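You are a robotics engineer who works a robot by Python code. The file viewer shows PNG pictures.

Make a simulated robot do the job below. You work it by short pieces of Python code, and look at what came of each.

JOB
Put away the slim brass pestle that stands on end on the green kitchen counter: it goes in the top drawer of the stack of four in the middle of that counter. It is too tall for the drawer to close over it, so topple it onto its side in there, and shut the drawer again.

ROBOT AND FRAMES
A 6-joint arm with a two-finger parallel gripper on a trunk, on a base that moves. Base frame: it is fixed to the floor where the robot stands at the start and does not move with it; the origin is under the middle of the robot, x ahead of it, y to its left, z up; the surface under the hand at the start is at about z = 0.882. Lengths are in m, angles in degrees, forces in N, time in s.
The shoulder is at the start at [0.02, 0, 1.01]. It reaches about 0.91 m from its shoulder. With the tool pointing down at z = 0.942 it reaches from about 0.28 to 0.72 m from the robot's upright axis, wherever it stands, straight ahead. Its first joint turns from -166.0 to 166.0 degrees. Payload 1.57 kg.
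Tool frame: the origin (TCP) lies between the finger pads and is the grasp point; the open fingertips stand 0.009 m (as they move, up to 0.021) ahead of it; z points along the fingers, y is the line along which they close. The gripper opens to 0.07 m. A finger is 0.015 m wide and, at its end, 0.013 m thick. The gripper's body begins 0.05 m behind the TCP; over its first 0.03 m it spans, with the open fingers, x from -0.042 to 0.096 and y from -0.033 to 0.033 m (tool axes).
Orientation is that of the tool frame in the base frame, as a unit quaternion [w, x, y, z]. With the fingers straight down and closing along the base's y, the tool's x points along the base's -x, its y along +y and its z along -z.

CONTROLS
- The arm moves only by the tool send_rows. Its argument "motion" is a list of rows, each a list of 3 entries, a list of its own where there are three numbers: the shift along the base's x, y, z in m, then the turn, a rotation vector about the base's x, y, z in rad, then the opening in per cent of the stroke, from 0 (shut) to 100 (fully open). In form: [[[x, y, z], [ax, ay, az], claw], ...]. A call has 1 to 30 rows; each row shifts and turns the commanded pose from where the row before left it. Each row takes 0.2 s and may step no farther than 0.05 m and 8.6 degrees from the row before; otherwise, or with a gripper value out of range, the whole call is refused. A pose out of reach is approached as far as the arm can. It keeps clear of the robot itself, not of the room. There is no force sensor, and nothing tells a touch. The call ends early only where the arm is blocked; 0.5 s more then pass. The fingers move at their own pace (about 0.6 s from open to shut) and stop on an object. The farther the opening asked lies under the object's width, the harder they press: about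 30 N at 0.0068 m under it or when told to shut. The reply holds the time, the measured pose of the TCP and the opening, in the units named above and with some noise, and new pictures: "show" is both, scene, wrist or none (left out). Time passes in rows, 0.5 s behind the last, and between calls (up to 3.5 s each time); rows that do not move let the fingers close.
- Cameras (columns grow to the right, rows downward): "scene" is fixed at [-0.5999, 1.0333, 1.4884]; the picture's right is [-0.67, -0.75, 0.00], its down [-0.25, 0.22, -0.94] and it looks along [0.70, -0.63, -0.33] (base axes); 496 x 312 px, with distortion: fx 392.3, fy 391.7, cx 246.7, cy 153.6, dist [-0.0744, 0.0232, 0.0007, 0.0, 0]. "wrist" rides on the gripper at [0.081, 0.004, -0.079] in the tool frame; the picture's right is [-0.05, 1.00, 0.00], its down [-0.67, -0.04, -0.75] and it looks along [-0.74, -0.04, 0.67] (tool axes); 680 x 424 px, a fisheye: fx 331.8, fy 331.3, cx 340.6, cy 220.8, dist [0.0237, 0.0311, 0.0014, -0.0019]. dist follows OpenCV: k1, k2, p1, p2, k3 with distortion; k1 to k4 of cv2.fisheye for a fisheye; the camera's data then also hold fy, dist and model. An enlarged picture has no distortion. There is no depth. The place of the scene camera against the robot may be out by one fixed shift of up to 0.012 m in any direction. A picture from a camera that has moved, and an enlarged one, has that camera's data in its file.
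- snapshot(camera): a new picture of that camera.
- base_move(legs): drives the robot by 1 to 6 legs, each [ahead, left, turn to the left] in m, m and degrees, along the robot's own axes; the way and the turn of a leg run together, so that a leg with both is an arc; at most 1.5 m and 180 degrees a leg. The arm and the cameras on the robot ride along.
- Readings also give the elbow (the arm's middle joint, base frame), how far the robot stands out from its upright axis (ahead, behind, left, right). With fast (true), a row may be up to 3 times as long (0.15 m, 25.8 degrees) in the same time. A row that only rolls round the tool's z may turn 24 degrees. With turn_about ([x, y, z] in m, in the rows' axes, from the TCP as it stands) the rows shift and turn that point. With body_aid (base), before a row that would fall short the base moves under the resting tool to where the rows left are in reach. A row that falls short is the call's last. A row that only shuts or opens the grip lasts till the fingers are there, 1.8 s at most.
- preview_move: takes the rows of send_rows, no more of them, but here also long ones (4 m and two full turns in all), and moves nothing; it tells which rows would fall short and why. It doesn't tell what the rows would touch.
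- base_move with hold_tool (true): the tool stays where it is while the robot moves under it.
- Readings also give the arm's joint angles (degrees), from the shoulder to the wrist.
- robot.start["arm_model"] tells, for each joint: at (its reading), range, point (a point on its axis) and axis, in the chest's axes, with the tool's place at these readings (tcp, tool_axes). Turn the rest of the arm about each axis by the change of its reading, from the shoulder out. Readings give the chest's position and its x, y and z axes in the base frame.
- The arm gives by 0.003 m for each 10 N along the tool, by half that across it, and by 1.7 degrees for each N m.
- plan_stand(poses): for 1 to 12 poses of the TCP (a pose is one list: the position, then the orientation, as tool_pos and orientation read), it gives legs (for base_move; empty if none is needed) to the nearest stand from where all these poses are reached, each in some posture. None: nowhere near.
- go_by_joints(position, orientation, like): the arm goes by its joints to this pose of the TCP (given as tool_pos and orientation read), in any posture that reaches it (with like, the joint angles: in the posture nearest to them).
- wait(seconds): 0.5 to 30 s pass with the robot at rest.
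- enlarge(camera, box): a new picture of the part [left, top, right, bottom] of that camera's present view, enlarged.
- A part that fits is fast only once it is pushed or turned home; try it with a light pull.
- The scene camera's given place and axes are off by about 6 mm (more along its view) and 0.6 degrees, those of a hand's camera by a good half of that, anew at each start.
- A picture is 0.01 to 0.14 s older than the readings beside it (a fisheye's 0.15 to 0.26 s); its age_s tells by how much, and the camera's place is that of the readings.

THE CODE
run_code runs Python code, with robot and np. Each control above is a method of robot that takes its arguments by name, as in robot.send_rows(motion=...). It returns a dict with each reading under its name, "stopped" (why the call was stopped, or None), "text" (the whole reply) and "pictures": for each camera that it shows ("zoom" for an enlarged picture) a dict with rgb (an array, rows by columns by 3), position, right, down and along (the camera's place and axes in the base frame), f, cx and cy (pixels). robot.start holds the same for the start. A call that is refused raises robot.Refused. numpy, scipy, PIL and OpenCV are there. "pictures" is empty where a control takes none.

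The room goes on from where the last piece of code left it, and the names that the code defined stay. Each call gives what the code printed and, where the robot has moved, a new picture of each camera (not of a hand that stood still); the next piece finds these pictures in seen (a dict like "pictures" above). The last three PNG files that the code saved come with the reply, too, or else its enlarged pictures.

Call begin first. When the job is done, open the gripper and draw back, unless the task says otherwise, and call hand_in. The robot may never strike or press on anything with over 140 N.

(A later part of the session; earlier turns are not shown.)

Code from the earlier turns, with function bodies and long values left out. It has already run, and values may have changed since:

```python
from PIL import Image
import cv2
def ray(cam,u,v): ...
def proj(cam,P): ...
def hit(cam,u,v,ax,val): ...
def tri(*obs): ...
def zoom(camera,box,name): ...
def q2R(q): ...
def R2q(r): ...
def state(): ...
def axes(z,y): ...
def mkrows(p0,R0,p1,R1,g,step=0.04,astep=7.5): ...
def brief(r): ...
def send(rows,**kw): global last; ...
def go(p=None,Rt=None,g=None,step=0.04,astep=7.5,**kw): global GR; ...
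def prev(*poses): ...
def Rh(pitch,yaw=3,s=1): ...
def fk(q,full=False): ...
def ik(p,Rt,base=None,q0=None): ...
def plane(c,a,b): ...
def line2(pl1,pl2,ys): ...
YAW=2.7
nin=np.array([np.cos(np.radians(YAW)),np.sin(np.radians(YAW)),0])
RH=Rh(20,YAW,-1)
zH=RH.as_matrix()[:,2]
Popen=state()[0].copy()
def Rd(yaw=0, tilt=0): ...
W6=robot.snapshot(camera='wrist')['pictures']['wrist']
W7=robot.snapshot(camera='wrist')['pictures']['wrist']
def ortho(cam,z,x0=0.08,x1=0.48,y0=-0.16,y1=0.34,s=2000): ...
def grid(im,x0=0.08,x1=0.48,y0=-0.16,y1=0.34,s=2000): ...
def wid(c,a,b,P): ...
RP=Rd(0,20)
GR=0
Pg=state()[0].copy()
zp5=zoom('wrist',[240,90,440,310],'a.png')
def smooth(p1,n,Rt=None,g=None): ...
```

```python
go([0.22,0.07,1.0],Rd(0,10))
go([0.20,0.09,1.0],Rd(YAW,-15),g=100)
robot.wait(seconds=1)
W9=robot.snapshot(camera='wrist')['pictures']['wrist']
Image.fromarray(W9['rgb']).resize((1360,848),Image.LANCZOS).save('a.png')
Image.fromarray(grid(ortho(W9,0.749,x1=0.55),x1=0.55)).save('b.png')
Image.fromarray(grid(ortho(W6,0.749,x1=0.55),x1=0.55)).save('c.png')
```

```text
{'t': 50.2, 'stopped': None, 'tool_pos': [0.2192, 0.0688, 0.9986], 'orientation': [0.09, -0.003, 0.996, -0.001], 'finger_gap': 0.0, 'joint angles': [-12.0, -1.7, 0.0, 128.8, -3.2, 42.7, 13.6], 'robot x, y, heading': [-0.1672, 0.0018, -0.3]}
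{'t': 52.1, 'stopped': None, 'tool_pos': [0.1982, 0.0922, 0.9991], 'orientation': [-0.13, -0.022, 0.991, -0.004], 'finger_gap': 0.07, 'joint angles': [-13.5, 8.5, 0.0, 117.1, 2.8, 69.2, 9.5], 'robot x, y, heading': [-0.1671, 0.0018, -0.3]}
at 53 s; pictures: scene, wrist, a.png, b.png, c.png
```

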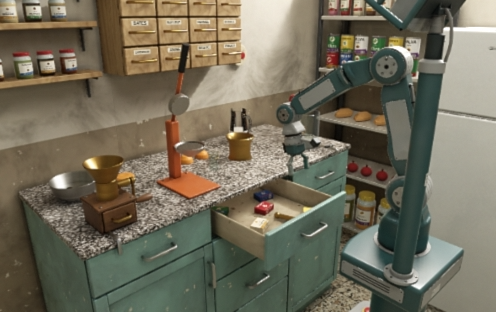

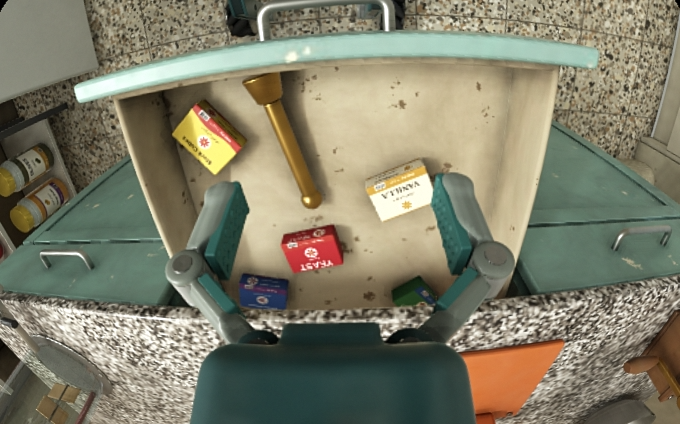

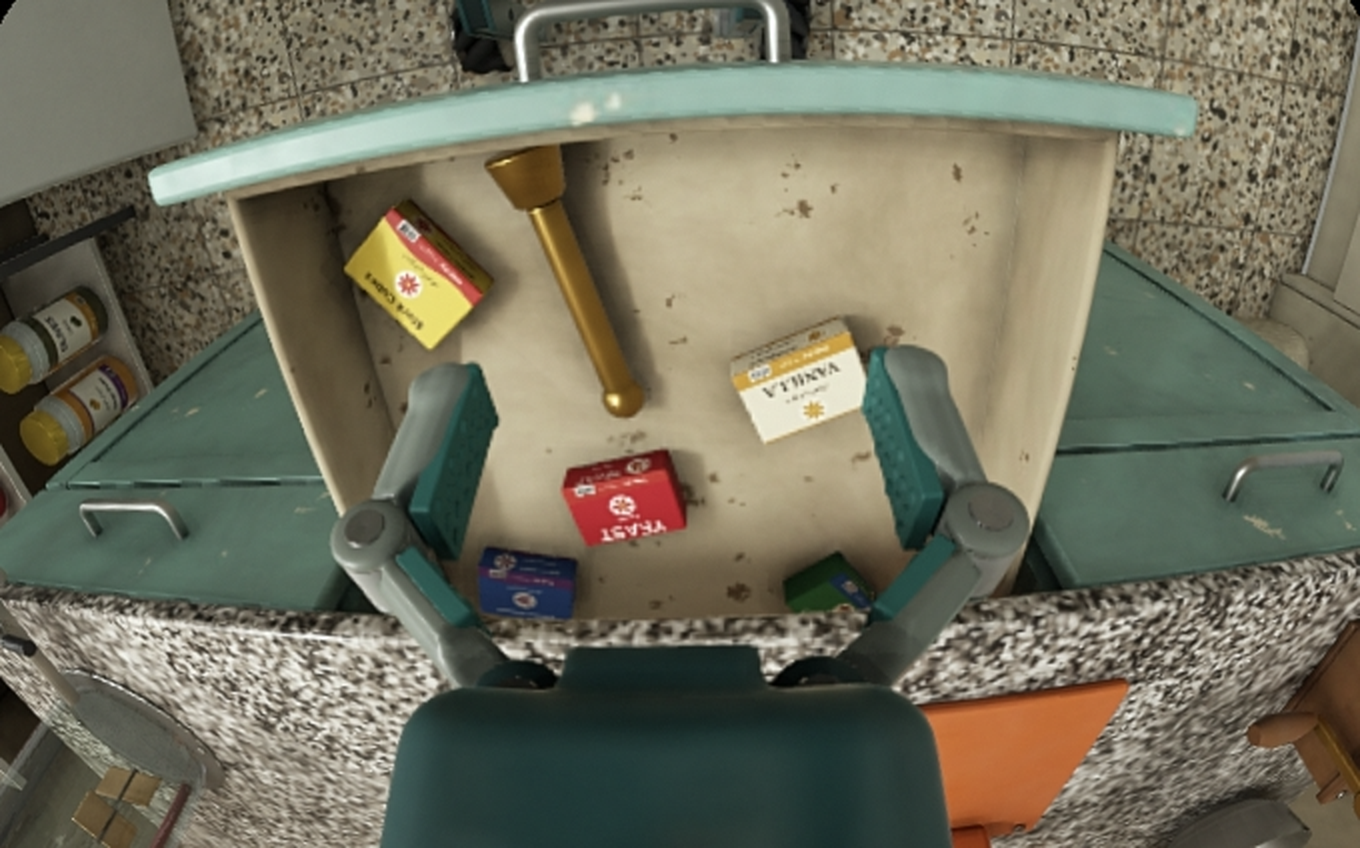

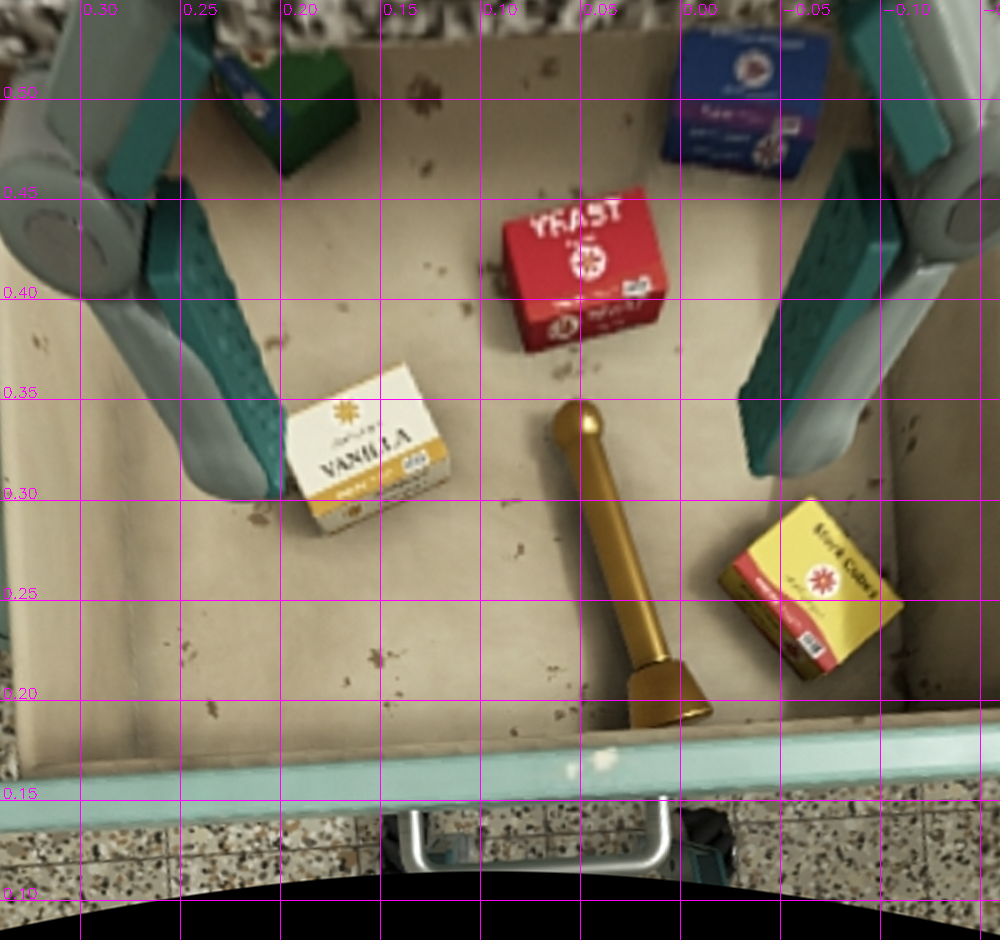

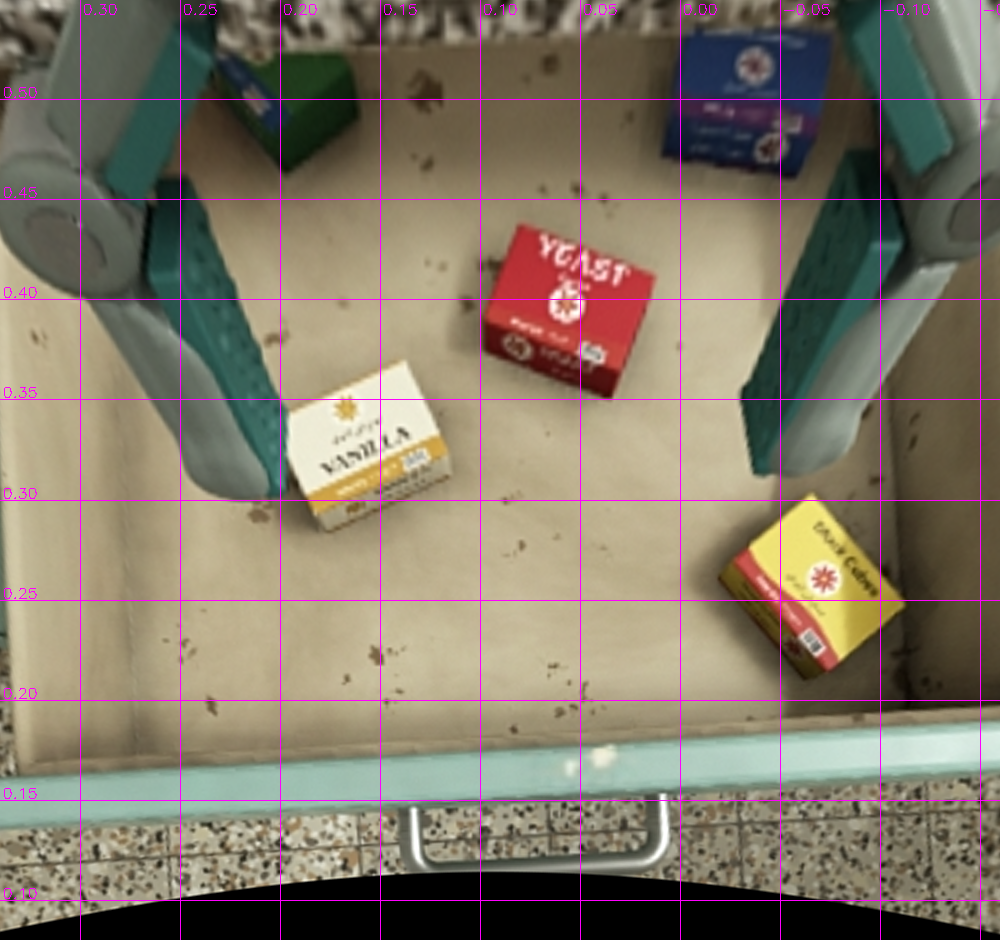

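```python
# original and present corners of the red box (top face), from the two like views
def opx(u,v,cam,z,x1=0.55):
    P=np.array([x1-v/2000,0.34-u/2000,0.749]);o=cam['position'];return o+(P-o)*(z-o[2])/(0.749-o[2])
print('top right corner',tri((W6,703/2,472/2),(W7,540/2,481/2)),tri((W6,676/2,526/2),(W7,523/2,530/2)))
red0=[opx(u,v,W6,0.772) for u,v in [(518,225),(655,274),(620,368),(485,320)]]
red1=[opx(u,v,W9,0.772) for u,v in [(502,222),(645,188),(667,289),(524,321)]]
for rr in (red0,red1):
    rr=np.array(rr);d=rr[0]-rr[1]+rr[3]-rr[2];print(rr.mean(0),np.degrees(np.arctan2(-d[0],d[1])),np.linalg.norm(d)/2,np.linalg.norm(rr[1]-rr[2]))
go([0.22,0.085,1.02],Rd(YAW,10),g=55)
last=robot.base_move(legs=[[-0.28,0,0]]);brief(last)
pt=[0.04,0.08,0.96];Rt=Rh(25,YAW,-1)
q1,e=ik(pt,Rt,q0=[-10,30,0,130,10,-40,-95]);print(q1,e);q0=np.array(last['joint angles'])
b=last['robot x, y, heading']
for t in np.linspace(0,1,6): print(fk(q0+(q1-q0)*t)[0]+[b[0],b[1],1.009])
```

```text
top right corner (array([0.3787, 0.0992, 0.7696]), [0.0008, 0.0008]) (array([0.4205, 0.0823, 0.7693]), [0.0005, 0.0005])
[0.3845 0.0577 0.772 ] -19.627131407055018 0.06743134478078039 0.04684331184086745
[0.4039 0.0508 0.772 ] 12.99461679191652 0.0685083861070614 0.048253443766050105
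{'t': 54.3, 'stopped': None, 'tool_pos': [0.2216, 0.084, 1.0217], 'orientation': [0.085, -0.022, 0.996, 0.002], 'finger_gap': 0.0388, 'joint angles': [-14.0, -2.3, 0.0, 125.4, -2.5, 47.3, 12.9], 'robot x, y, heading': [-0.1672, 0.0018, -0.3]}
{'t': 56.3, 'stopped': None, 'tool_pos': [-0.0569, 0.0873, 1.0202], 'orientation': [0.085, -0.024, 0.996, 0.002], 'finger_gap': 0.0388, 'joint angles': [-14.0, -2.3, 0.0, 125.4, -2.6, 47.3, 12.9], 'robot x, y, heading': [-0.4432, -0.0002, -0.2]}
[-14.4  13.7   0.  142.8  15.6 -42.  -96.9] 0.0
[-0.0581  0.0833  1.0222]
[-0.0263  0.1001  0.9938]
[0.0007 0.109  0.974 ]
[0.0216 0.1086 0.9621]
[0.035  0.099  0.9574]
[0.0394 0.082  0.9595]
at 56 s; pictures: scene, wrist
```

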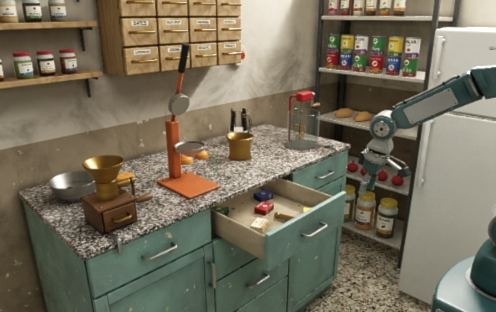

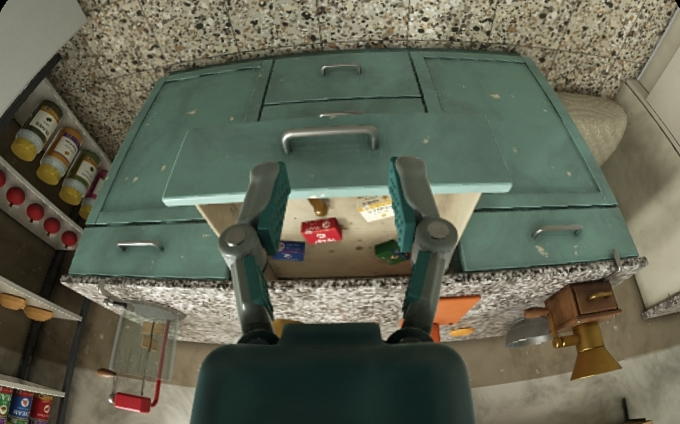

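```python
last=robot.go_by_joints(position=pt,orientation=R2q(Rt),like=q1.tolist());brief(last)
go(Popen-0.05*zH+[0,0,0.0],RH,step=0.03)
go(Popen-0.002*zH,RH,step=0.012)
zi2=zoom('wrist',[240,80,440,300],'a.png')
```

```text
{'t': 59.3, 'stopped': None, 'tool_pos': [0.04, 0.0797, 0.9598], 'orientation': [-0.389, 0.611, -0.581, 0.371], 'finger_gap': 0.0388, 'joint angles': [-13.5, 13.1, 0.0, 143.1, 14.5, -41.8, -96.5], 'robot x, y, heading': [-0.4434, -0.0002, -0.3]}
{'t': 61.6, 'stopped': None, 'tool_pos': [0.0652, 0.0798, 0.8083], 'orientation': [-0.416, 0.593, -0.565, 0.395], 'finger_gap': 0.0388, 'joint angles': [-12.5, 45.9, 0.0, 135.3, 9.7, -71.3, -89.7], 'robot x, y, heading': [-0.4434, -0.0002, -0.3]}
{'t': 63.1, 'stopped': None, 'tool_pos': [0.1119, 0.0796, 0.7935], 'orientation': [-0.414, 0.59, -0.568, 0.397], 'finger_gap': 0.0388, 'joint angles': [-11.4, 49.6, 0.0, 126.5, 9.3, -66.3, -90.6], 'robot x, y, heading': [-0.4434, -0.0002, -0.3]}
at 63 s; pictures: scene, wrist, a.png
```

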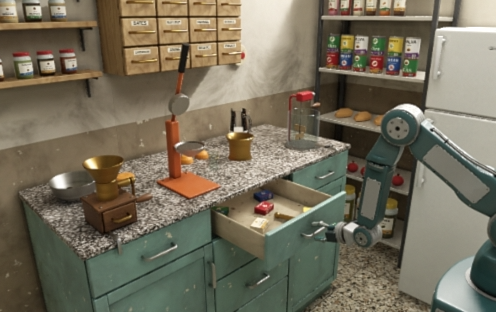

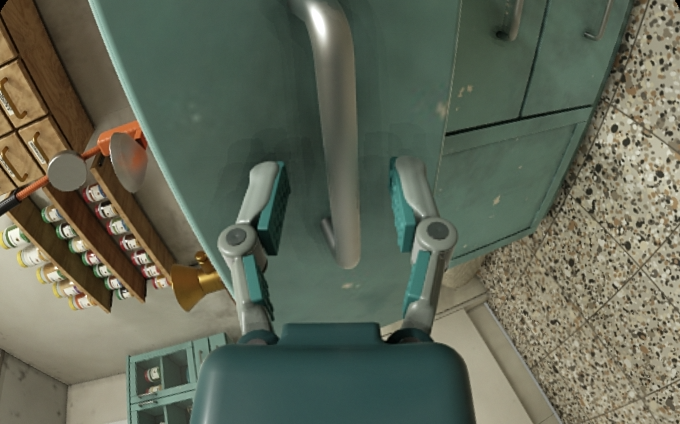

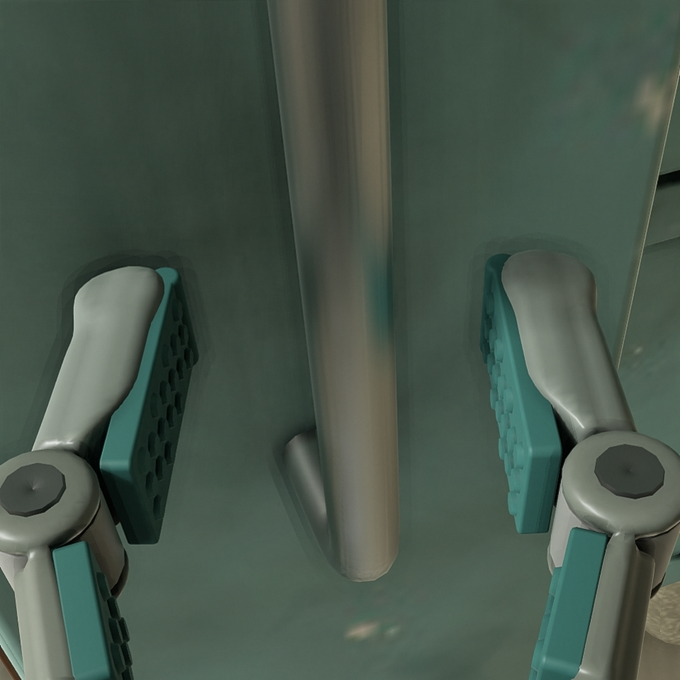

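```python
send([[[0,0,-0.0015],[0,0,0],55]]);GR=0
send([[[0,0,0],[0,0,0],0]])
g0=last['finger_gap']
def patch():
    return robot.snapshot(camera='wrist')['pictures']['wrist']['rgb'][235:300,320:360].astype(float).mean(2)
ref=patch()
for i in range(7):
    p0=state()[0]
    send([[(-nin*0.005).tolist(),[0,0,0],0]]*2)
    d=(p0-state()[0])@nin;sh=cv2.phaseCorrelate(ref,patch())[0];print(round(d,4),np.round(sh,1))
    if d<0.007 or abs(last['finger_gap']-g0)>0.001 or np.hypot(*sh)>3: break
zk=zoom('scene',[195,155,375,275],'a.png')
```

```text
{'t': 63.6, 'stopped': None, 'tool_pos': [0.1117, 0.0807, 0.7914], 'orientation': [-0.414, 0.59, -0.568, 0.397], 'finger_gap': 0.0388, 'joint angles': [-11.4, 50.0, 0.0, 126.3, 9.4, -66.4, -90.6], 'robot x, y, heading': [-0.4434, -0.0002, -0.3]}
{'t': 64.4, 'stopped': None, 'tool_pos': [0.1115, 0.0808, 0.7919], 'orientation': [-0.413, 0.592, -0.567, 0.398], 'finger_gap': 0.0104, 'joint angles': [-11.4, 49.9, 0.0, 126.3, 9.4, -66.3, -90.8], 'robot x, y, heading': [-0.4434, -0.0002, -0.3]}
{'t': 65.2, 'stopped': None, 'tool_pos': [0.1027, 0.0812, 0.7925], 'orientation': [-0.413, 0.592, -0.567, 0.398], 'finger_gap': 0.0104, 'joint angles': [-11.7, 49.7, 0.0, 128.0, 9.5, -67.7, -90.6], 'robot x, y, heading': [-0.4433, -0.0002, -0.3]}
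0.0088 [-0.1 -0. ]
{'t': 65.9, 'stopped': None, 'tool_pos': [0.0917, 0.0806, 0.7914], 'orientation': [-0.413, 0.592, -0.567, 0.398], 'finger_gap': 0.0104, 'joint angles': [-11.9, 49.4, 0.0, 129.7, 9.7, -69.2, -90.3], 'robot x, y, heading': [-0.4434, -0.0002, -0.3]}
0.011 [-0.1 -0. ]
{'t': 66.7, 'stopped': None, 'tool_pos': [0.0817, 0.0798, 0.7924], 'orientation': [-0.412, 0.592, -0.567, 0.398], 'finger_gap': 0.0104, 'joint angles': [-12.2, 49.2, 0.0, 131.3, 9.9, -70.6, -90.1], 'robot x, y, heading': [-0.4434, -0.0002, -0.3]}
0.01 [-0.2  0. ]
{'t': 67.5, 'stopped': None, 'tool_pos': [0.0717, 0.0787, 0.7921], 'orientation': [-0.412, 0.592, -0.567, 0.399], 'finger_gap': 0.0104, 'joint angles': [-12.5, 49.1, 0.0, 132.9, 10.1, -72.0, -89.9], 'robot x, y, heading': [-0.4434, -0.0002, -0.3]}
0.01 [-0.1  0.1]
{'t': 68.2, 'stopped': None, 'tool_pos': [0.0626, 0.0782, 0.793], 'orientation': [-0.412, 0.592, -0.567, 0.398], 'finger_gap': 0.0104, 'joint angles': [-12.8, 49.0, 0.0, 134.6, 10.4, -73.5, -89.6], 'robot x, y, heading': [-0.4434, -0.0002, -0.3]}
0.0091 [-0.2  0.1]
{'t': 69.0, 'stopped': None, 'tool_pos': [0.0518, 0.0775, 0.7929], 'orientation': [-0.412, 0.592, -0.567, 0.399], 'finger_gap': 0.0104, 'joint angles': [-13.2, 49.0, 0.0, 136.2, 10.7, -75.1, -89.2], 'robot x, y, heading': [-0.4434, -0.0002, -0.3]}
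0.0108 [-0.1  0.1]
{'t': 69.7, 'stopped': None, 'tool_pos': [0.0427, 0.0776, 0.7925], 'orientation': [-0.412, 0.592, -0.567, 0.398], 'finger_gap': 0.0104, 'joint angles': [-13.5, 48.9, 0.0, 137.7, 11.0, -76.6, -88.9], 'robot x, y, heading': [-0.4434, -0.0002, -0.3]}
0.0091 [-0.1  0.2]
at 70 s; pictures: scene, wrist, a.png
```

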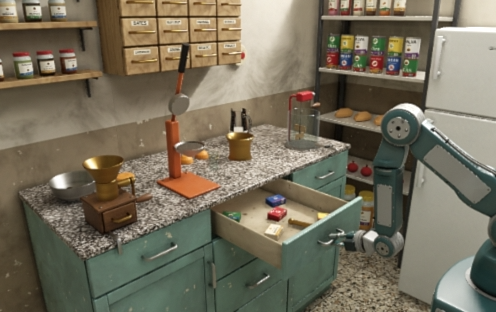

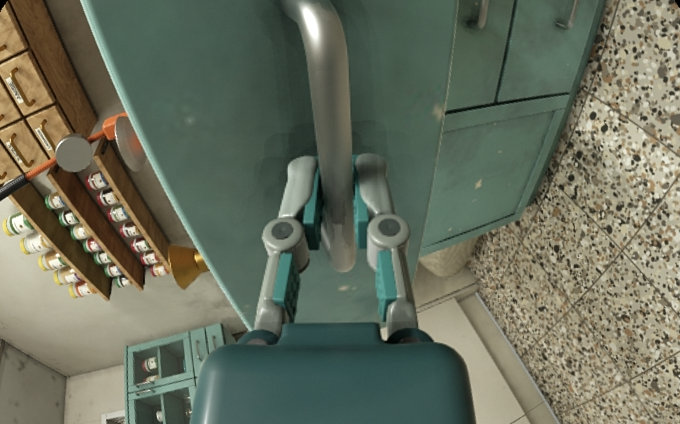

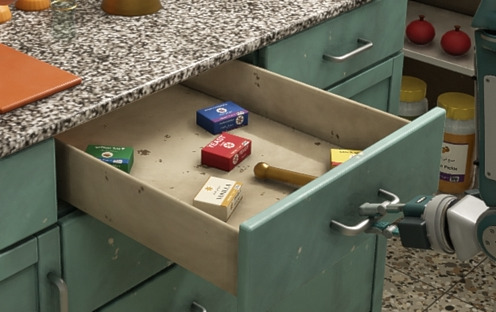

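```python
Popen2=state()[0].copy();GR=55
send([[[0,0,0],[0,0,0],55]])
go(Popen2-0.04*zH,RH,step=0.015)
go(state()[0]+[0,0,0.1],Rh(36,YAW,-1))
go(state()[0]+[0.03,0,0.1],Rh(33,YAW,-1))
pt=[0.0,0.07,1.0];Rt=Rd(YAW,-15)
q1,e=ik(pt,Rt,q0=[-10,20,0,90,0,70,10]);print(q1,e)
if not last['stopped']:
    last=robot.go_by_joints(position=pt,orientation=R2q(Rt),like=q1.tolist());brief(last)
    last=robot.base_move(legs=[[0.14,0,0]]);brief(last)
    go([0.13,0.085,1.0],Rd(YAW,-15),g=100)
    robot.wait(seconds=0.5)
    W10=robot.snapshot(camera='wrist')['pictures']['wrist']
    Image.fromarray(grid(ortho(W10,0.749,x0=0.03,x1=0.48),x0=0.03,x1=0.48)).save('b.png')
```

```text
{'t': 70.4, 'stopped': None, 'tool_pos': [0.0399, 0.0781, 0.7935], 'orientation': [-0.412, 0.592, -0.566, 0.399], 'finger_gap': 0.0383, 'joint angles': [-13.7, 48.8, 0.0, 137.9, 11.1, -76.5, -89.0], 'robot x, y, heading': [-0.4435, -0.0001, -0.2]}
{'t': 71.4, 'stopped': None, 'tool_pos': [0.0067, 0.0749, 0.8044], 'orientation': [-0.415, 0.593, -0.567, 0.393], 'finger_gap': 0.0383, 'joint angles': [-14.4, 46.5, 0.0, 144.3, 10.9, -80.4, -87.5], 'robot x, y, heading': [-0.4434, -0.0002, -0.3]}
{'t': 72.5, 'stopped': None, 'tool_pos': [0.0049, 0.0761, 0.9064], 'orientation': [-0.329, 0.646, -0.613, 0.315], 'finger_gap': 0.0383, 'joint angles': [-13.8, 15.9, 0.0, 146.0, 15.3, -36.5, -96.0], 'robot x, y, heading': [-0.4435, -0.0002, -0.3]}
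{'t': 73.7, 'stopped': None, 'tool_pos': [0.0348, 0.0757, 1.0063], 'orientation': [-0.347, 0.636, -0.607, 0.327], 'finger_gap': 0.0383, 'joint angles': [-12.4, 2.9, 0.0, 139.1, 23.4, -20.2, -106.5], 'robot x, y, heading': [-0.4434, -0.0002, -0.3]}
[ -9.2  19.3   0.  102.4   1.6  73.3   5.5] 0.0
{'t': 76.9, 'stopped': None, 'tool_pos': [-0.0008, 0.0697, 0.9988], 'orientation': [-0.13, -0.024, 0.991, -0.003], 'finger_gap': 0.0383, 'joint angles': [-8.5, 18.8, 0.0, 102.6, 1.6, 73.4, 5.2], 'robot x, y, heading': [-0.4434, -0.0002, -0.3]}
{'t': 78.3, 'stopped': None, 'tool_pos': [0.1389, 0.0711, 0.9996], 'orientation': [-0.13, -0.024, 0.991, -0.003], 'finger_gap': 0.0383, 'joint angles': [-8.5, 18.8, 0.0, 102.5, 1.6, 73.5, 5.1], 'robot x, y, heading': [-0.3016, -0.0001, -0.1]}
{'t': 79.1, 'stopped': None, 'tool_pos': [0.1322, 0.0843, 1.0007], 'orientation': [-0.131, -0.024, 0.991, -0.004], 'finger_gap': 0.0702, 'joint angles': [-10.3, 18.0, 0.0, 103.8, 2.0, 73.1, 6.8], 'robot x, y, heading': [-0.3014, -0.0002, -0.1]}
at 80 s; pictures: scene, wrist, b.png
```

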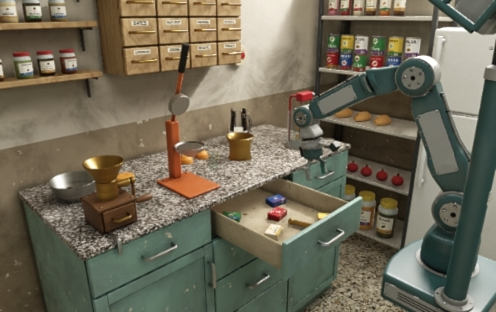

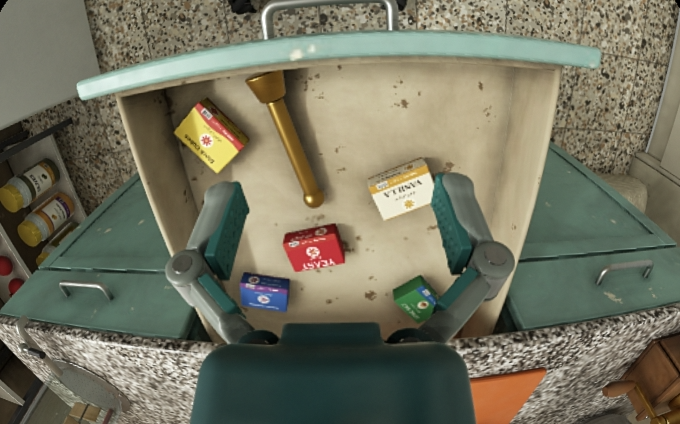

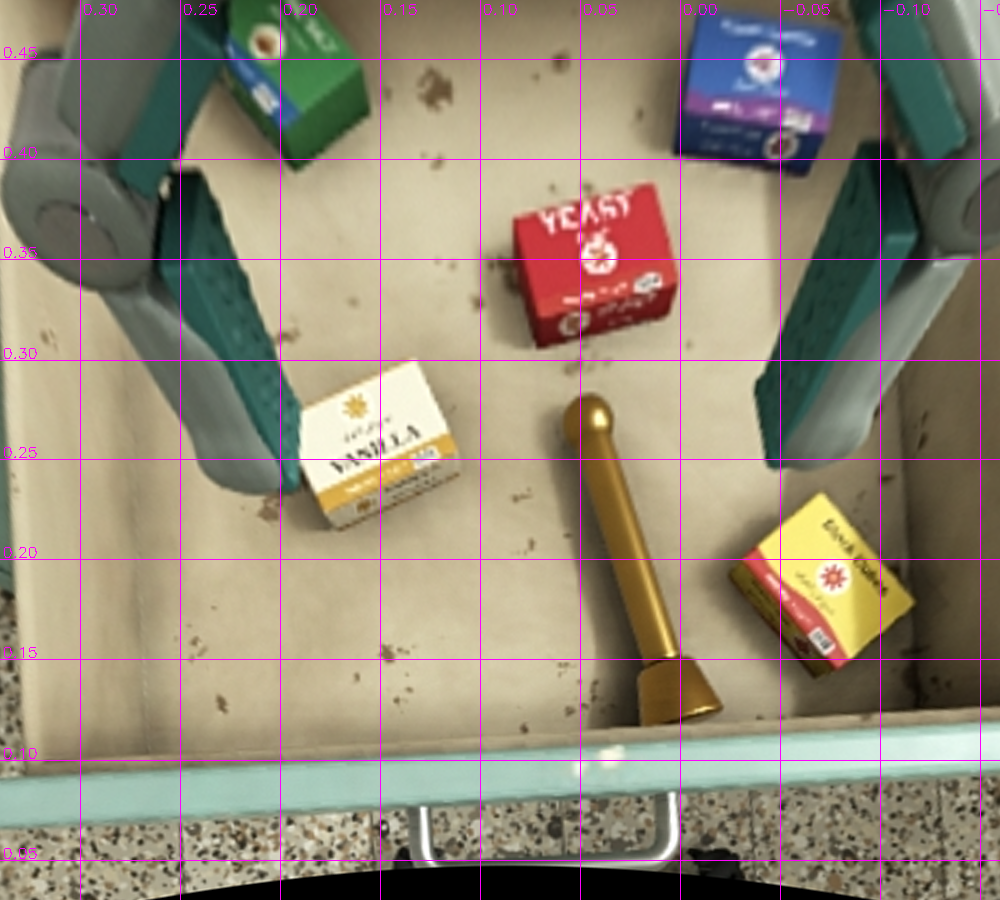

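```python
Kn=opx(588,418,W10,0.761,x1=0.48);Fb=opx(680,718,W10,0.768,x1=0.48);print(Kn,Fb,np.linalg.norm(Kn-Fb))
ang=np.degrees(np.arctan2(*(Kn-Fb)[[1,0]]));print(ang)
RK=Rd(ang,-15);zK=RK.as_matrix()[:,2]
prev((Kn-0.12*zK,RK),(Kn-0.012*zK,RK))
go(Kn-0.13*zK,RK,g=65)
go(Kn-0.055*zK,RK,step=0.02)
robot.wait(seconds=0.5)
W11=robot.snapshot(camera='wrist')['pictures']['wrist']
zq=zoom('wrist',[240,20,440,240],'a.png');print(proj(zq,Kn))
zs=zoom('scene',[235,150,355,260],'b.png')
```

```text
[0.2642 0.0473 0.761 ] [0.1185 0.0046 0.768 ] 0.15205100500737212
16.331258913370032
every row is in reach
{'t': 81.5, 'stopped': None, 'tool_pos': [0.2956, 0.0573, 0.8861], 'orientation': [-0.13, -0.139, 0.982, -0.018], 'finger_gap': 0.0459, 'joint angles': [-6.2, 49.4, 0.0, 70.1, -2.5, 75.3, -8.9], 'robot x, y, heading': [-0.3013, -0.0002, -0.1]}
{'t': 82.7, 'stopped': None, 'tool_pos': [0.2773, 0.0505, 0.8152], 'orientation': [-0.131, -0.139, 0.981, -0.018], 'finger_gap': 0.0459, 'joint angles': [-5.8, 52.7, 0.0, 76.8, -2.8, 65.4, -8.8], 'robot x, y, heading': [-0.3013, -0.0002, -0.1]}
[340.7366 350.3656]
at 83 s; pictures: scene, wrist, a.png, b.png
```

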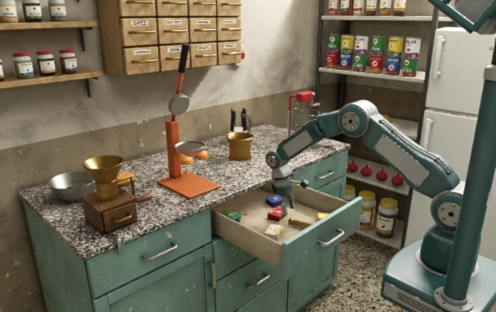

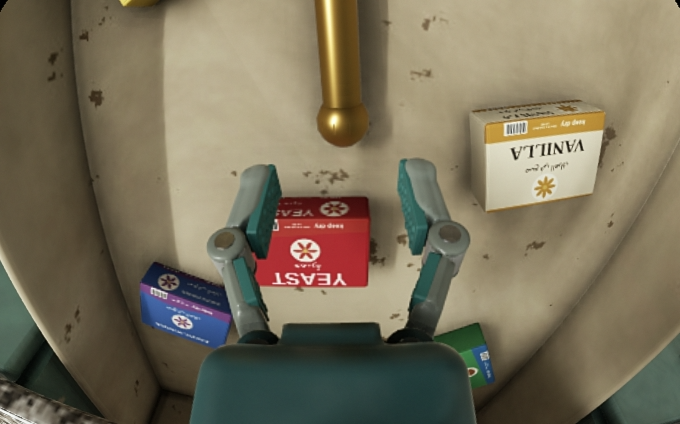

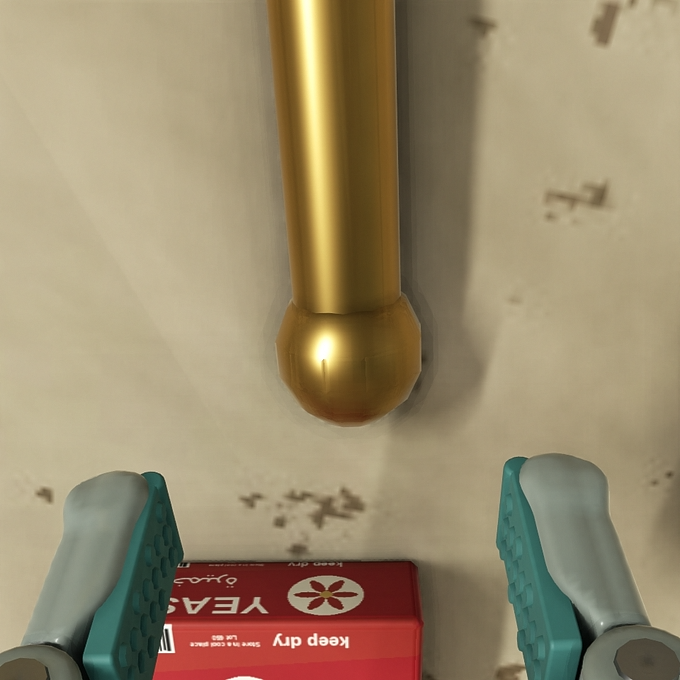

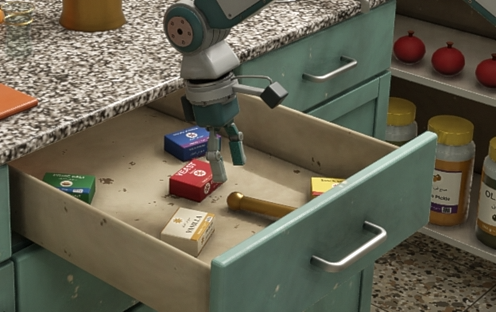

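```python
u,v=proj(W10,Kn)
Kn2,e=tri((W10,u,v),(zq,349,355));print(Kn2,e,wid(zq,(276,355),(422,355),Kn2))
o,d=ray(zq,349,355);dist=0.0243/ (wid(zq,(276,355),(422,355),Kn2)/np.linalg.norm(Kn2-o));print('by size',o+d*dist)
for z in np.arange(0.742,0.758,0.002):
    a=ortho(W10,z,0.19,0.245,0.06,0.10).astype(float).mean(2);b_=ortho(W11,z,0.19,0.245,0.06,0.10).astype(float).mean(2)
    a-=cv2.GaussianBlur(a,(0,0),10);b_-=cv2.GaussianBlur(b_,(0,0),10)
    print(round(z,3),round((a*b_).sum()/np.sqrt((a*a).sum()*(b_*b_).sum()),3))
# where the knob sat in the tool frame at the first grip
def knob_tool(z,uv,w):
    o,d=ray(z,*uv);_,d1=ray(z,uv[0]-w/2,uv[1]);_,d2=ray(z,uv[0]+w/2,uv[1]);return o+d*0.0243/np.linalg.norm(d1-d2)
print(RP.inv().apply(knob_tool(zp5,(335,363),202)-Pg))
p,Rt=state();print(Rt.inv().apply(knob_tool(zq,(349,355),146)-p))
```

```text
[0.2637 0.0481 0.7627] [0.0007, 0.0007] 0.02405617011606102
by size [0.2645 0.0488 0.7614]
0.742 0.205
0.744 0.244
0.746 0.244
0.748 0.205
0.75 0.152
0.752 0.1
0.754 0.06
0.756 0.028
0.758 -0.003
[-0.0017 -0.0011  0.0006]
[-0.0018  0.0019  0.0553]
at 83 s; pictures: none, as the robot has not moved
```

```python
p,Rt=state()
go(p+Rt.apply([0,0.003,0.0443]),RK,step=0.009)
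zq2=zoom('wrist',[240,60,440,280],'a.png')
send([[[0,0,0],[0,0,0],45],[[0,0,0],[0,0,0],33],[[0,0,0],[0,0,0],20],[[0,0,0],[0,0,0],0]]);GR=0
zq3=zoom('wrist',[240,60,440,280],'b.png')
```

```text
{'t': 84.6, 'stopped': None, 'tool_pos': [0.2657, 0.0504, 0.7714], 'orientation': [-0.125, -0.144, 0.981, -0.02], 'finger_gap': 0.0459, 'joint angles': [-6.0, 55.1, 0.0, 80.2, -3.2, 59.0, -8.6], 'robot x, y, heading': [-0.3013, -0.0002, -0.1]}
{'t': 86.1, 'stopped': None, 'tool_pos': [0.266, 0.0499, 0.771], 'orientation': [-0.127, -0.143, 0.981, -0.021], 'finger_gap': 0.0241, 'joint angles': [-6.0, 55.2, 0.0, 79.8, -3.3, 59.4, -8.4], 'robot x, y, heading': [-0.3014, -0.0002, -0.1]}
at 86 s; pictures: scene, wrist, a.png, b.png
```

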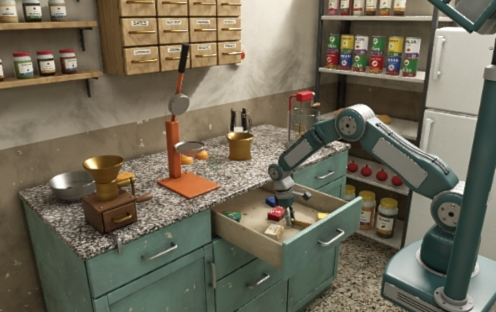

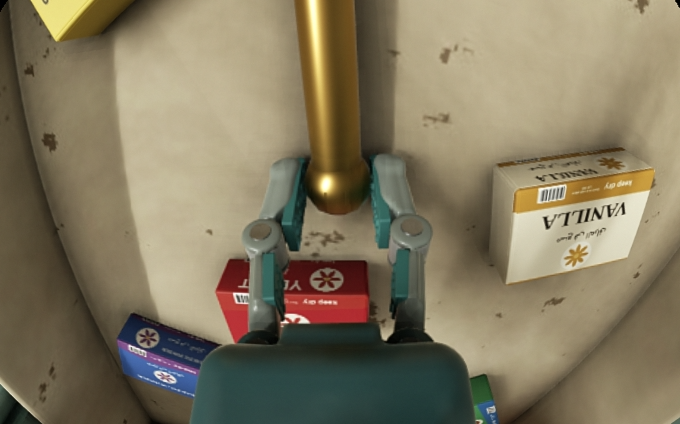

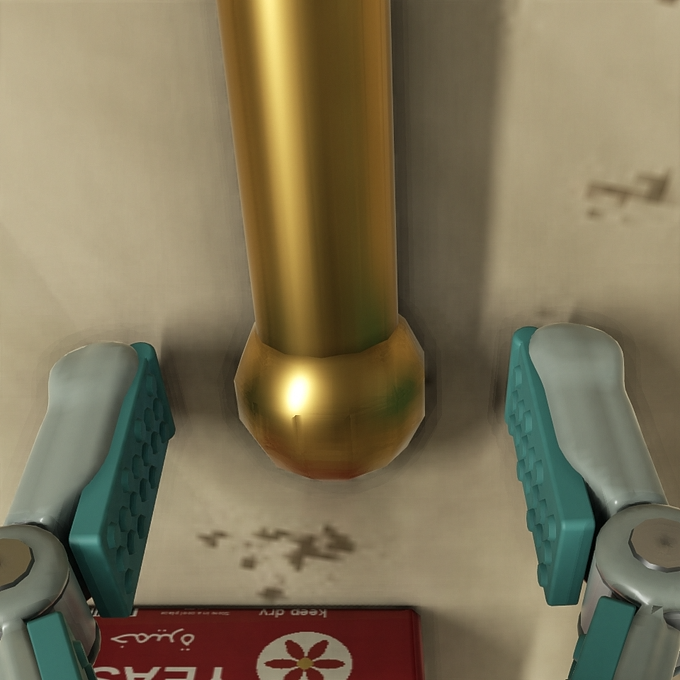

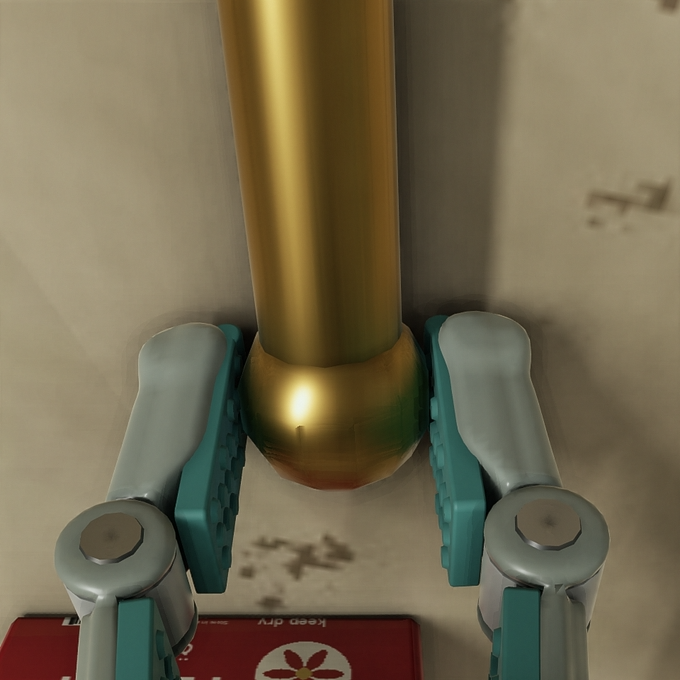

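```python
p,Rt=state();kt=Rt.inv().apply(knob_tool(zq3,(337,395),190)-p);print(kt)
uK=np.array([np.cos(np.radians(ang)),np.sin(np.radians(ang)),0])
send([[(uK*0.0005+[0,0,0.005]).tolist(),[0,0,0],0]]*6)
zq4=zoom('wrist',[240,60,440,280],'a.png')
zs=zoom('scene',[235,150,355,260],'b.png')
```

```text
[ 0.0015 -0.0003  0.0119]
{'t': 87.9, 'stopped': None, 'tool_pos': [0.2692, 0.05, 0.8028], 'orientation': [-0.126, -0.142, 0.981, -0.021], 'finger_gap': 0.0241, 'joint angles': [-6.0, 52.3, 0.0, 79.7, -3.2, 62.2, -8.6], 'robot x, y, heading': [-0.3013, -0.0002, -0.1]}
at 88 s; pictures: scene, wrist, a.png, b.png
```

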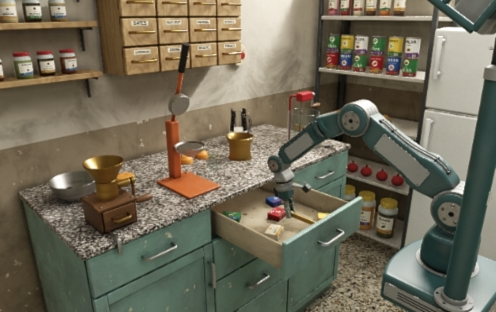

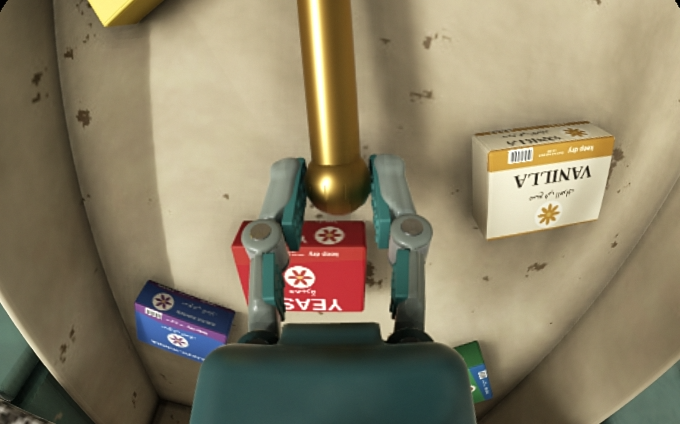

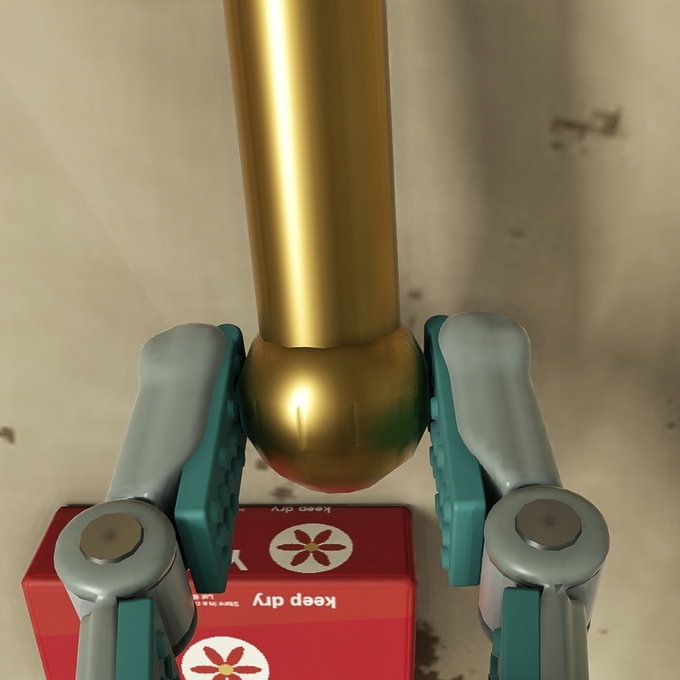

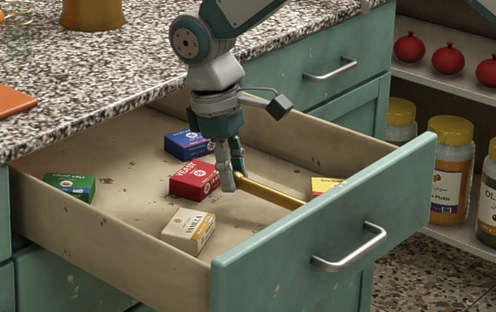

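```python
send([[[0,0,0.006],[0,0,0],0]]*7)
zq5=zoom('wrist',[240,60,440,280],'a.png')
if last['finger_gap']>0.0235:
    send([[[0,0,0.006],[0,0,0],0]]*7)
zq6=zoom('wrist',[240,60,440,280],'b.png')
zs=zoom('scene',[235,150,355,260],'c.png')
```

```text
{'t': 90.4, 'stopped': None, 'tool_pos': [0.2692, 0.0502, 0.8443], 'orientation': [-0.127, -0.142, 0.982, -0.02], 'finger_gap': 0.0241, 'joint angles': [-6.0, 48.4, 0.0, 79.6, -3.1, 66.3, -8.9], 'robot x, y, heading': [-0.3013, -0.0002, -0.1]}
{'t': 92.3, 'stopped': None, 'tool_pos': [0.2675, 0.0501, 0.8871], 'orientation': [-0.127, -0.142, 0.982, -0.02], 'finger_gap': 0.0241, 'joint angles': [-6.0, 44.7, 0.0, 79.1, -3.0, 70.5, -9.2], 'robot x, y, heading': [-0.3013, -0.0002, -0.1]}
at 92 s; pictures: scene, wrist, a.png, b.png, c.png
```

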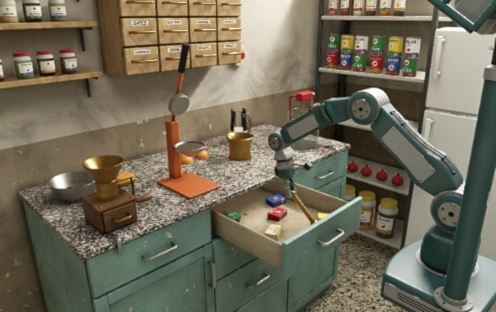

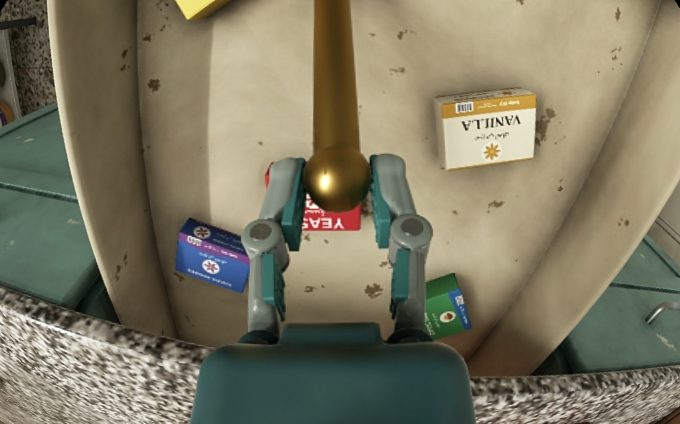

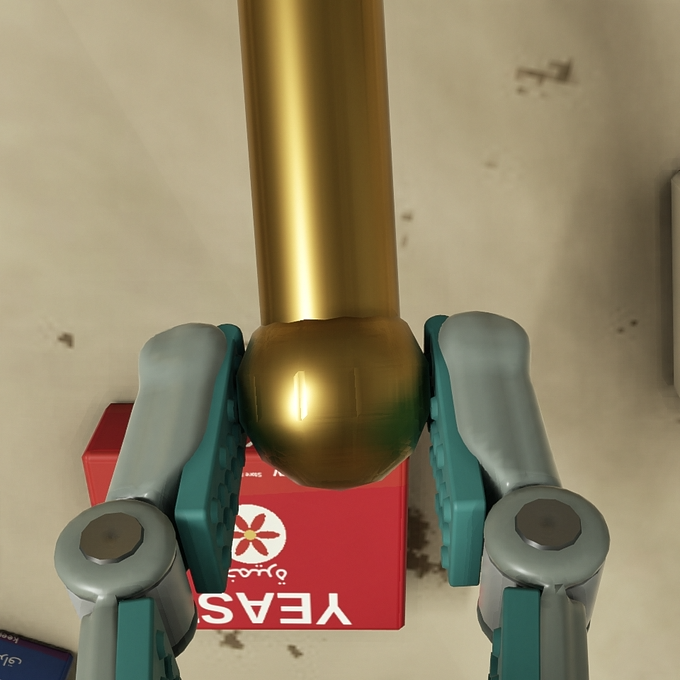

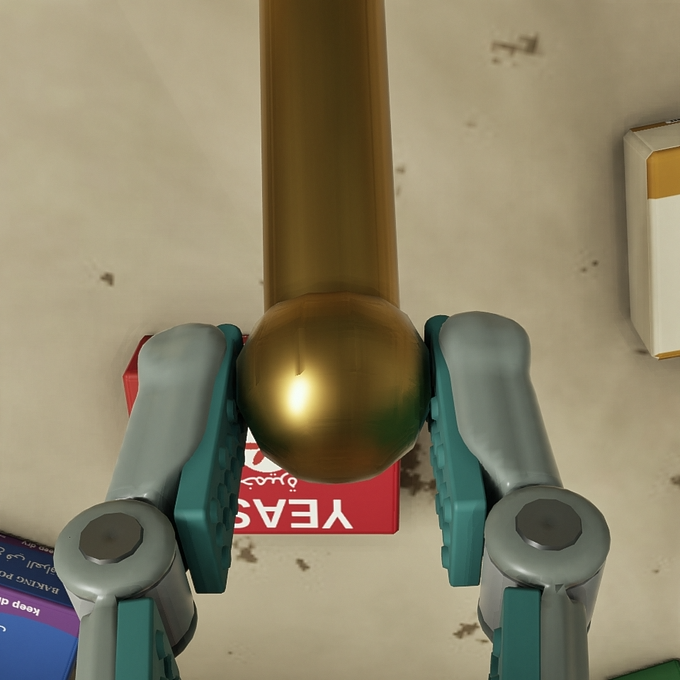

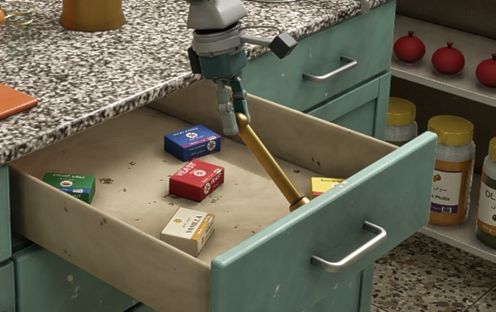

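```python
p,Rt=state();kt=Rt.inv().apply(knob_tool(zq6,(334,387),193)-p);print(kt)
kt=np.array([0.003,0,0.0115])
Kw=p+Rt.apply(kt);nK=np.array([-uK[1],uK[0],0])
def hitpl(c,u,v,n,P):
    o,d=ray(c,u,v);return o+d*((P-o)@n)/(d@n)
a=hitpl(zs,250,135,nK,Kw);b=hitpl(zs,297,199,nK,Kw);print(a,b,np.degrees(np.arctan2((a-b)[2],(a-b)@uK)))
L=0.156;rf=0.0197;zf_=0.749
th=np.arcsin((Kw[2]-zf_)/np.hypot(L,rf))-np.arctan2(rf,L);print(np.degrees(th))
rim=Kw-uK*(L*np.cos(th)-rf*np.sin(th));rim[2]=zf_;print(rim)
def arcpose(t,tilt):
    Kp=rim+uK*(L*np.cos(t)-rf*np.sin(t))+np.array([0,0,L*np.sin(t)+rf*np.cos(t)])
    Rr=Rd(ang,tilt);return Kp-Rr.apply(kt),Rr
q=None
for t in np.linspace(th,np.pi/2,6):
    P_,R_=arcpose(t,-15+np.degrees(t-th)*0.85);q,e=ik(P_,R_,q0=q);print(P_,q,e)
```

```text
[ 0.0006 -0.0009  0.0139]
[0.2402 0.0421 0.8664] [0.1735 0.0225 0.7935] 46.3773775729293
47.13587734501873
[0.1739 0.0226 0.749 ]
[0.2676 0.0501 0.8871] [-6.4 45.1  0.  78.9 -2.8 70.9 -8.8] 0.0
[0.247 0.044 0.9  ] [-5.6 37.2  0.  90.2 -1.7 60.2 -9.9] 0.0
[0.2248 0.0375 0.9096] [ -4.6  30.1   0.  100.7  -0.2  49.7 -11.7] 0.0
[0.2015 0.0307 0.9157] [ -3.3  23.6   0.  110.6   2.4  39.2 -14.9] 0.0
[0.1777 0.0237 0.9181] [ -1.8  18.    0.  120.    7.3  28.6 -20.6] 0.0
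[0.1537 0.0167 0.9168] [  0.1  13.3   0.  129.   19.3  18.1 -33.9] 0.0
at 92 s; pictures: none, as the robot has not moved
```

```python
def arc(t0,t1,n):
    rows=[];P0,R0=arcpose(t0,-15+np.degrees(t0-th)*0.85)
    for t in np.linspace(t0,t1,n+1)[1:]:
        P1,R1=arcpose(t,-15+np.degrees(t-th)*0.85)
        rows.append([(P1-P0).tolist(),(R1*R0.inv()).as_rotvec().tolist(),0]);P0,R0=P1,R1
    send(rows);print('aim',P0)
arc(th,np.radians(75),14)
zq6=zoom('wrist',[240,60,440,280],'b.png')
zs=zoom('scene',[245,140,365,250],'c.png')
```

```text
{'t': 95.4, 'stopped': None, 'tool_pos': [0.1954, 0.0287, 0.9154], 'orientation': [0.078, -0.145, 0.986, 0.011], 'finger_gap': 0.0241, 'joint angles': [-2.4, 22.0, 0.0, 112.9, 3.6, 36.3, -16.9], 'robot x, y, heading': [-0.3013, -0.0002, -0.1]}
aim [0.1956 0.029  0.9166]
at 95 s; pictures: scene, wrist, b.png, c.png
```

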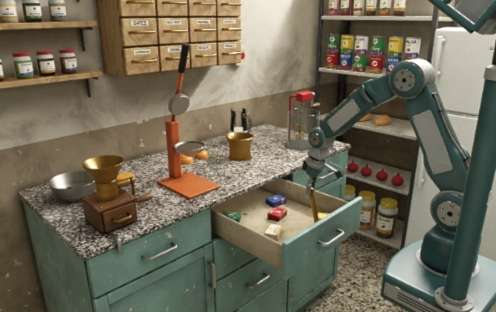

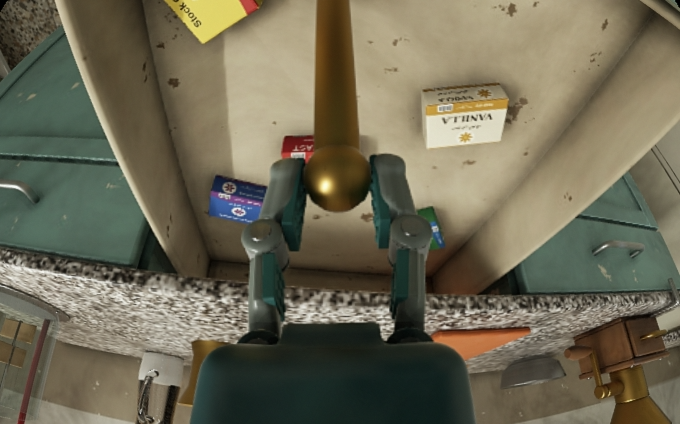

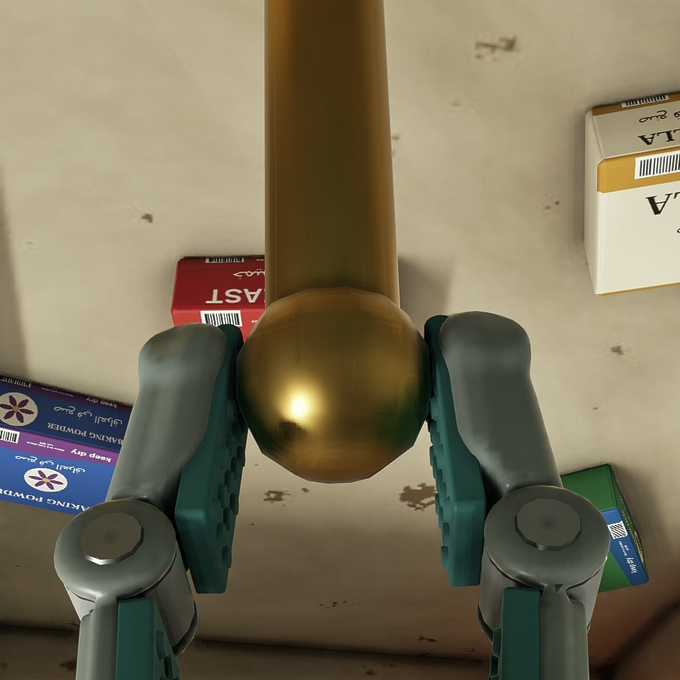

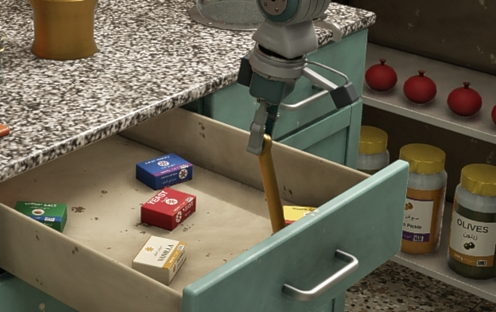

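```python
arc(np.radians(75),np.radians(90),9)
zq7=zoom('wrist',[240,0,440,220],'b.png')
zs=zoom('scene',[295,165,345,225],'c.png')
p,Rt=state();Kw=p+Rt.apply(kt);print(Kw,proj(zs,Kw),proj(zs,Kw-[0,0,0.08]),proj(zq7,Kw),proj(zq7,Kw-[0,0,0.1]))
```

```text
{'t': 97.6, 'stopped': None, 'tool_pos': [0.1547, 0.0164, 0.9162], 'orientation': [0.187, -0.141, 0.972, 0.025], 'finger_gap': 0.0241, 'joint angles': [0.7, 13.2, 0.0, 128.9, 20.1, 17.9, -35.3], 'robot x, y, heading': [-0.3013, -0.0002, -0.1]}
aim [0.1537 0.0167 0.9168]
[0.1561 0.0168 0.9044] [245.0815 149.2909] [237.9299 254.8368] [332.1146 580.156 ] [325.9325  72.836 ]
at 98 s; pictures: scene, wrist, b.png, c.png
```

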